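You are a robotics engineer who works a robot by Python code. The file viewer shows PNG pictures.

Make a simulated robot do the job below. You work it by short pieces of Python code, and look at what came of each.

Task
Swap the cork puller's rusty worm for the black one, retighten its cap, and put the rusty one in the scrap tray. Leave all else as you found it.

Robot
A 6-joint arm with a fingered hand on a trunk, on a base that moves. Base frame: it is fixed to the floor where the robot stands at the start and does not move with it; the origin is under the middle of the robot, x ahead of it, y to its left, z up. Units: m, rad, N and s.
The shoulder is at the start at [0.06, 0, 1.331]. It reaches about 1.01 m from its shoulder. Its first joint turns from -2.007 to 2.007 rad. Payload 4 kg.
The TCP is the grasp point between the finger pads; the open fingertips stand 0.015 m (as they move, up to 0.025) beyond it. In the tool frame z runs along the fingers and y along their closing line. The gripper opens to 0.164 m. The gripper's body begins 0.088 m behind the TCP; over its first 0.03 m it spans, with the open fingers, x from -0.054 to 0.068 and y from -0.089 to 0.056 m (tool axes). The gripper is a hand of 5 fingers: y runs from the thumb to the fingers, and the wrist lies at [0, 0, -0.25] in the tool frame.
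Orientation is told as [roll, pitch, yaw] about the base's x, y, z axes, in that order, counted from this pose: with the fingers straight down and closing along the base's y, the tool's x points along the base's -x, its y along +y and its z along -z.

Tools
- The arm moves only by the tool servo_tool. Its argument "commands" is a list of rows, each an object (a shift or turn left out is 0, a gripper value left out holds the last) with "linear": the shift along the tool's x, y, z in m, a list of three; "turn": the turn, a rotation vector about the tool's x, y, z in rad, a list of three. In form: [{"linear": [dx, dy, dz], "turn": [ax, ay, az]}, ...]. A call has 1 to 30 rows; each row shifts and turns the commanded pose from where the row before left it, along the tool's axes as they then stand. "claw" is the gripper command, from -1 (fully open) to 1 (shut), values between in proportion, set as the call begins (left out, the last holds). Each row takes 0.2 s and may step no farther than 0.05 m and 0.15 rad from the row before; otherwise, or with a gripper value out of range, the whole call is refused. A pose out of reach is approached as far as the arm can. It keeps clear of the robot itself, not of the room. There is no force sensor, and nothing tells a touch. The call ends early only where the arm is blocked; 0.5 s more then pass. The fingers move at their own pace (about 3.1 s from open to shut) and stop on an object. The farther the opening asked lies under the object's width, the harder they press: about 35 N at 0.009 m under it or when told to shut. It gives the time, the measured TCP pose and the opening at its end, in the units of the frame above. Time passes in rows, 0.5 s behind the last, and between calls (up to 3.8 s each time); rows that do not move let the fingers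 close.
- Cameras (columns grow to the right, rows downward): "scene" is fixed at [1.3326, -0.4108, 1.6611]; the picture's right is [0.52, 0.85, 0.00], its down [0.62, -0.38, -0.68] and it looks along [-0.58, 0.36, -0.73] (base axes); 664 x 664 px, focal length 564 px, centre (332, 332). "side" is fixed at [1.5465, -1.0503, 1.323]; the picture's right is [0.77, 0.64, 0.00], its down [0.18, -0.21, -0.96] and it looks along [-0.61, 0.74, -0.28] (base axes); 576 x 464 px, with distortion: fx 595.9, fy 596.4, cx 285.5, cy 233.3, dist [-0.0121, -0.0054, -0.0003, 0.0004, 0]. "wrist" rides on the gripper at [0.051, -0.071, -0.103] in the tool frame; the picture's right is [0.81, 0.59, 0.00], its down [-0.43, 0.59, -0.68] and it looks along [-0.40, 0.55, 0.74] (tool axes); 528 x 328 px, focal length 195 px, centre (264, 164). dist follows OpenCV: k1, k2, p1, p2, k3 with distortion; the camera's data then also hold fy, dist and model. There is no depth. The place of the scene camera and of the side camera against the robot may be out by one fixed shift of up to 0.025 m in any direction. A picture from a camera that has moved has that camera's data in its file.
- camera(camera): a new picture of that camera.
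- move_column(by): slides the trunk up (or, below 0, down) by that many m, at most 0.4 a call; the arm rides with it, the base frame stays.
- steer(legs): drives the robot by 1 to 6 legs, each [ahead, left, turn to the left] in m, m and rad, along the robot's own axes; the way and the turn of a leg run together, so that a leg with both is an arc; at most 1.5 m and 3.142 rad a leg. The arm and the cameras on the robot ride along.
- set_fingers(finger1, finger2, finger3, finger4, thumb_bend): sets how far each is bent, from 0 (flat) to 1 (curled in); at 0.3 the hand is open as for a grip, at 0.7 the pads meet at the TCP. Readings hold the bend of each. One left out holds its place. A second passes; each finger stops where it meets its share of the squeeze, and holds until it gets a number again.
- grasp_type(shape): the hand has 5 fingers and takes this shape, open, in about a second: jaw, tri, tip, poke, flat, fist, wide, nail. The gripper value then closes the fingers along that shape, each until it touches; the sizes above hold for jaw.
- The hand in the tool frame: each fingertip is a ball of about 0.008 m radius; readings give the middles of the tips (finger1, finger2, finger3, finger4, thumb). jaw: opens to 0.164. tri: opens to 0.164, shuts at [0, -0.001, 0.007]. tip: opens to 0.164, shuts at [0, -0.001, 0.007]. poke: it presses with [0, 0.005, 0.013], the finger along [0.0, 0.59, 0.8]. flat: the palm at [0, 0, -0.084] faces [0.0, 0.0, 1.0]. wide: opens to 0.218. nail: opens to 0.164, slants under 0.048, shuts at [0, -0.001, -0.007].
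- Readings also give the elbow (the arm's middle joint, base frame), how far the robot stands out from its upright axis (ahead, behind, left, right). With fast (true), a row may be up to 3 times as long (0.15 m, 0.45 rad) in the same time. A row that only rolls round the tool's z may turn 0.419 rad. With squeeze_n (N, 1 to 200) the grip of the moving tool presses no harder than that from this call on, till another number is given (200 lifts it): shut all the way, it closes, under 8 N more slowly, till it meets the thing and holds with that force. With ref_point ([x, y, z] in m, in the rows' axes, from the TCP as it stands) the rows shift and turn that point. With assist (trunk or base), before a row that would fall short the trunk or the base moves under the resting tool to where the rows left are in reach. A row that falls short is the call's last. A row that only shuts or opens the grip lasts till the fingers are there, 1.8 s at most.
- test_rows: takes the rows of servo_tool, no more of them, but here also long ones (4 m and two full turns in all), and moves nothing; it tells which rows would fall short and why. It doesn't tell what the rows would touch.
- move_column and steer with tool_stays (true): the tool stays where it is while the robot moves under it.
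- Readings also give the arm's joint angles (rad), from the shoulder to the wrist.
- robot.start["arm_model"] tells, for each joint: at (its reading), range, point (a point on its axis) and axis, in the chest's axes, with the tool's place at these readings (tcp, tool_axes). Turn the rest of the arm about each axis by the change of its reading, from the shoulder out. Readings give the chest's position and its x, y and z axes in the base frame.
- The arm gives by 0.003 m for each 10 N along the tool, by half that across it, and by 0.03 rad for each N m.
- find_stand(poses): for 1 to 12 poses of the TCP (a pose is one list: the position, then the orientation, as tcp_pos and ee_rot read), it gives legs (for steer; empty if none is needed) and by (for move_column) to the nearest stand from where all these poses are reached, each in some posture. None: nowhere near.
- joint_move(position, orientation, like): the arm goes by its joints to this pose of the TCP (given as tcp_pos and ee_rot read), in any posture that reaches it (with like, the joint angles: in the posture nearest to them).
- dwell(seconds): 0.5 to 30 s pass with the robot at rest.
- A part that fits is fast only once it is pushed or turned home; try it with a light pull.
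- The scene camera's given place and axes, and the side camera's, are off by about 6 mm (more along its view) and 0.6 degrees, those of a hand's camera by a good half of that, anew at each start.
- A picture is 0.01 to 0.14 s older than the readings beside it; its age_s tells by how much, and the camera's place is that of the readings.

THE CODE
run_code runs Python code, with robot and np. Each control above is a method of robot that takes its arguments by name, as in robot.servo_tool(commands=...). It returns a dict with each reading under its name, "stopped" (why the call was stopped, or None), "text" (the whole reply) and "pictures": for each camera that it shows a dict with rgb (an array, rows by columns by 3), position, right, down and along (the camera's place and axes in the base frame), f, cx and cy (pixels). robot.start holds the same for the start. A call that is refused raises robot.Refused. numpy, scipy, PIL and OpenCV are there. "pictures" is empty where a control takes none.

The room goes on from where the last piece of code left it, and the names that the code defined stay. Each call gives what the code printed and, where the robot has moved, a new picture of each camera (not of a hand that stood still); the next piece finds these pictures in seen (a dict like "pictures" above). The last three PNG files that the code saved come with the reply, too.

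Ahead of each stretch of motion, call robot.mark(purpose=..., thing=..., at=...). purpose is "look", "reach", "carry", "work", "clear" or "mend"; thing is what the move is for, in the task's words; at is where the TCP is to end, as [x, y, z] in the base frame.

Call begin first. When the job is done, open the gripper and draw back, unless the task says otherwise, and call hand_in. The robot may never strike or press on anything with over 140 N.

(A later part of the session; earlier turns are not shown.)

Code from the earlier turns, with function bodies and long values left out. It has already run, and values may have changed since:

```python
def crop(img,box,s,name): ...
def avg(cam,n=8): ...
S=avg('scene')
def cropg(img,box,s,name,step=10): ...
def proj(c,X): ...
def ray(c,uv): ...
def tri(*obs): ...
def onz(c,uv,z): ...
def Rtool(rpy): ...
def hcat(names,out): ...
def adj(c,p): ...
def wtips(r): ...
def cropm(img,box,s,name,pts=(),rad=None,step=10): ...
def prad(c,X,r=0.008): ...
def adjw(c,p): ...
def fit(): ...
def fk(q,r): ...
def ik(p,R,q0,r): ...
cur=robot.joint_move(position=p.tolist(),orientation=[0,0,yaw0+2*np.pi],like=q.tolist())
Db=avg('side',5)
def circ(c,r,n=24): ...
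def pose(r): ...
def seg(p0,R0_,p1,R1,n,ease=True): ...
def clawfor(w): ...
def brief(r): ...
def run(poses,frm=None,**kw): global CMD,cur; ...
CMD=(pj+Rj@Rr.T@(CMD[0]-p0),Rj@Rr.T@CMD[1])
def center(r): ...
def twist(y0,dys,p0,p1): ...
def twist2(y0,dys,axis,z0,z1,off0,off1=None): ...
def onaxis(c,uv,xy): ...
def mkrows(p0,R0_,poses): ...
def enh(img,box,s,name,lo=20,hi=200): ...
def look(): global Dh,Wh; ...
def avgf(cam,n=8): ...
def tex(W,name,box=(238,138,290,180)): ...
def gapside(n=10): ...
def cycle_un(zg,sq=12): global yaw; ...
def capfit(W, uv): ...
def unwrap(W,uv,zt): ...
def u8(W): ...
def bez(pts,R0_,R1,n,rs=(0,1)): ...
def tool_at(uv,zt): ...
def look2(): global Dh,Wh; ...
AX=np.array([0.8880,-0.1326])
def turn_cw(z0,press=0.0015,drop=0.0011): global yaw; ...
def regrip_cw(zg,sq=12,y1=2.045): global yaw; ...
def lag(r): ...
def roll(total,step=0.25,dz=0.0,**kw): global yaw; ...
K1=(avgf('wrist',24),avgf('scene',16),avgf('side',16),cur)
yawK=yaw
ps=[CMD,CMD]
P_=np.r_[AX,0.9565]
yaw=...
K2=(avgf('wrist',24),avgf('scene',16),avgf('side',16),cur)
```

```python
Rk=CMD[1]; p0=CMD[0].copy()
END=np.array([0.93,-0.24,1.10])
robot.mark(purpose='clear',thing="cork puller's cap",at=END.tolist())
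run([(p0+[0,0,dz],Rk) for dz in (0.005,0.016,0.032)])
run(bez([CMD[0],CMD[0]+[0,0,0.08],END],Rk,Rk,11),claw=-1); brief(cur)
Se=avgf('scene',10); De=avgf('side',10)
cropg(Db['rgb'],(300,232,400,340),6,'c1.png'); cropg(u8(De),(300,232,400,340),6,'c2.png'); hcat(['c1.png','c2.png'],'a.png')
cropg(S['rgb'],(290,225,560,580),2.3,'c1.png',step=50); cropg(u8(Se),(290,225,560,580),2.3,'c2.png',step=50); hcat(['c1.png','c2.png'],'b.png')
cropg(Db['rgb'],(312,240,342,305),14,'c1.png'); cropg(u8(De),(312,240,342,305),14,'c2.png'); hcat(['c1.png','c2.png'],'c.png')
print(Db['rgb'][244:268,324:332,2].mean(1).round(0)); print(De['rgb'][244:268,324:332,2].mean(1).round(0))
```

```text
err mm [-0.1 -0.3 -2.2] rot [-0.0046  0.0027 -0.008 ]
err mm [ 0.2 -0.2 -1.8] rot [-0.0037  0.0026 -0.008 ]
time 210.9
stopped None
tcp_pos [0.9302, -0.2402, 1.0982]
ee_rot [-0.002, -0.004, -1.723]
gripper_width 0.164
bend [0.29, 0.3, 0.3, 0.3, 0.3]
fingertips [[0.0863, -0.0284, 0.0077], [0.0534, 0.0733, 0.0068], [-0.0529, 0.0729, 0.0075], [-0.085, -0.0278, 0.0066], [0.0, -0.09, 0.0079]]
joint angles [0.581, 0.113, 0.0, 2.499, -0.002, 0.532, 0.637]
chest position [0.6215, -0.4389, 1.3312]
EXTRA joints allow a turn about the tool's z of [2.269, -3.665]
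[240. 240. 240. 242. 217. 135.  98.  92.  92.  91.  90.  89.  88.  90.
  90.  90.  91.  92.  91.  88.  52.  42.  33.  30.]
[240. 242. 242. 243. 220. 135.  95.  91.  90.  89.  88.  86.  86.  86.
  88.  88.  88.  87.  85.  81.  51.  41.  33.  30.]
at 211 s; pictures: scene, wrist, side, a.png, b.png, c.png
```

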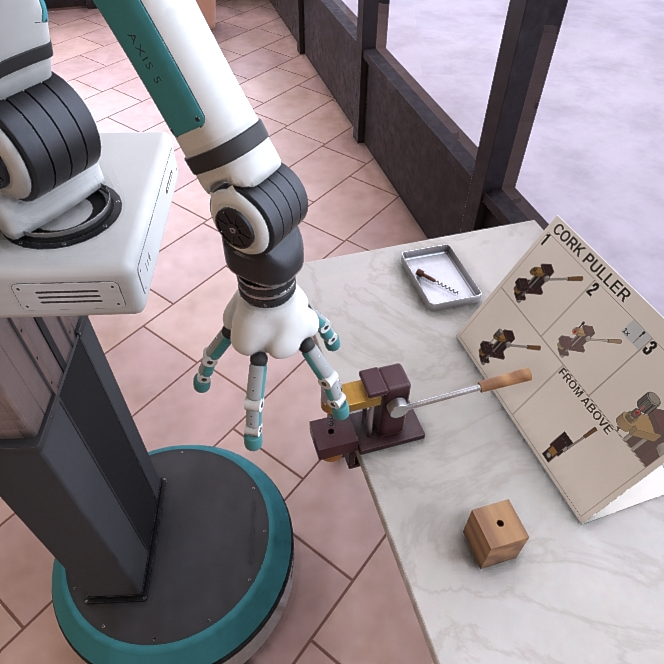

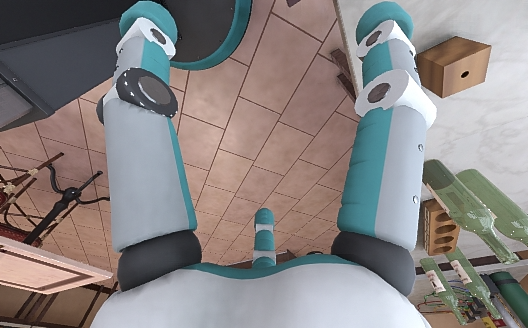

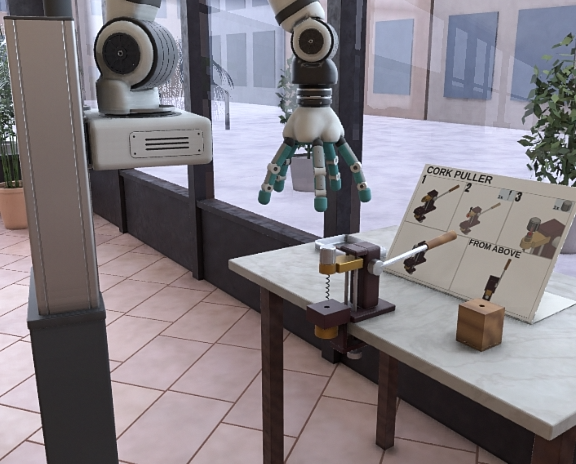

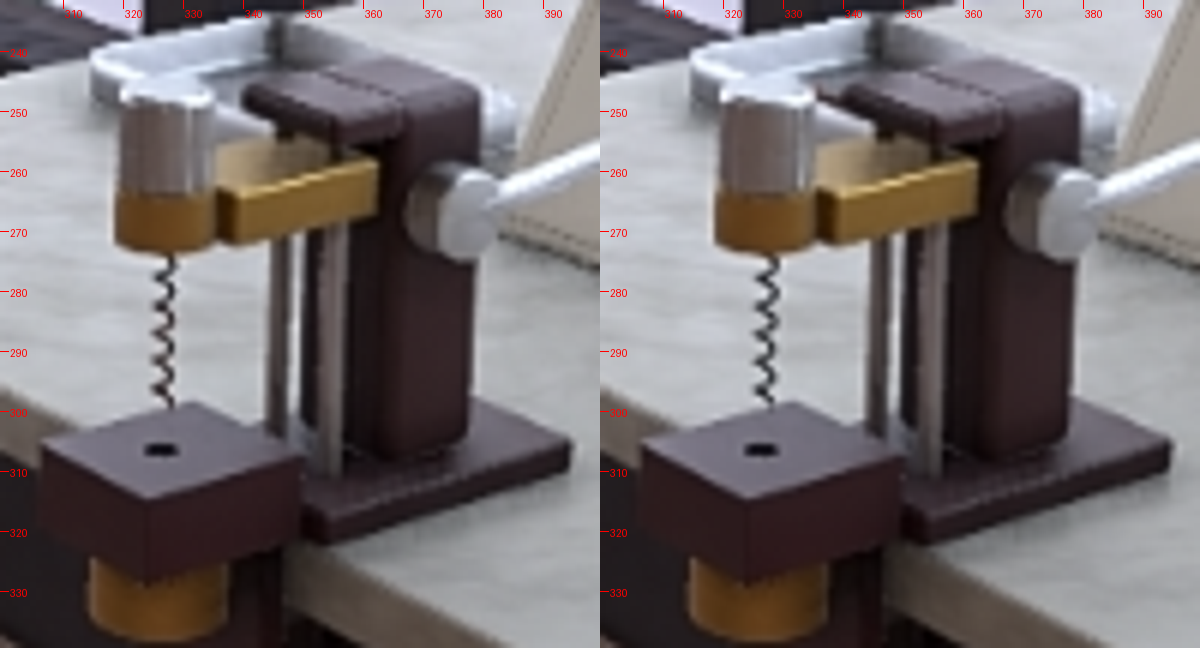

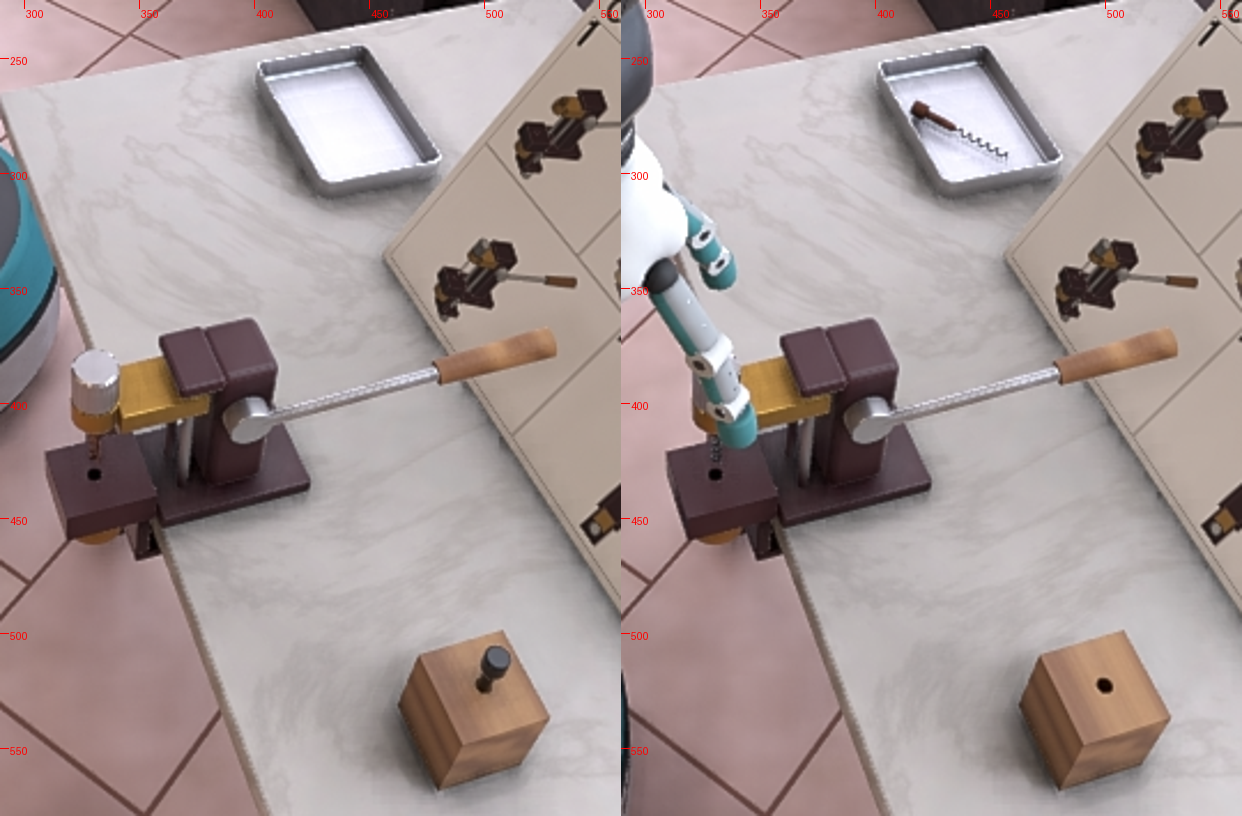

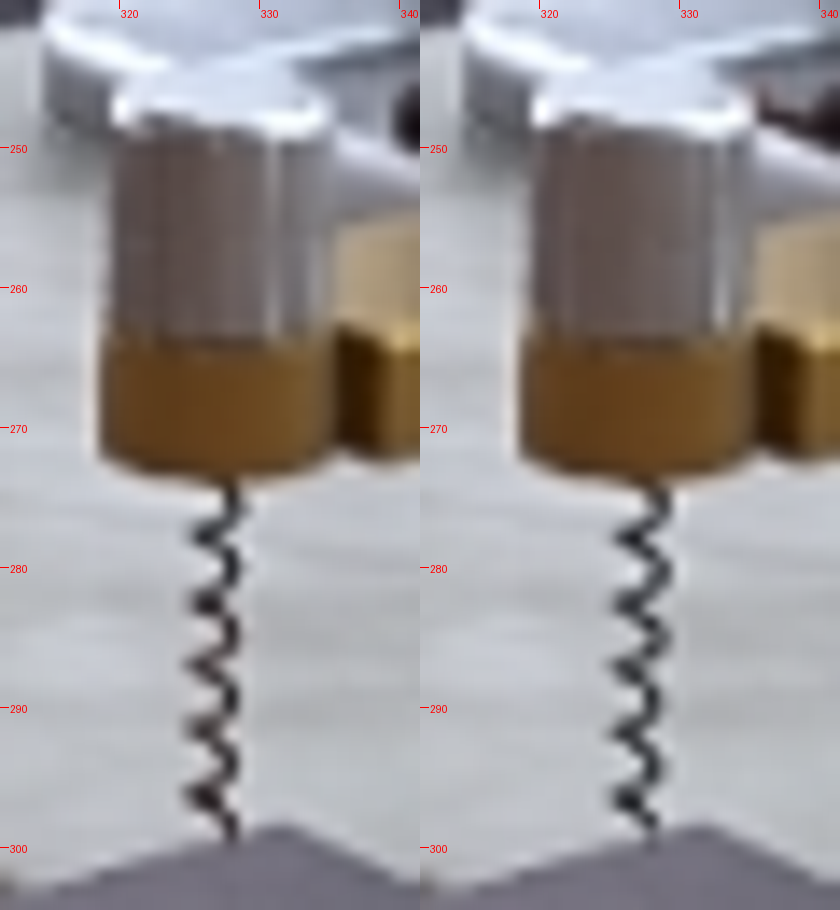

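Request:
hand_in()

```text
Handed in.
```

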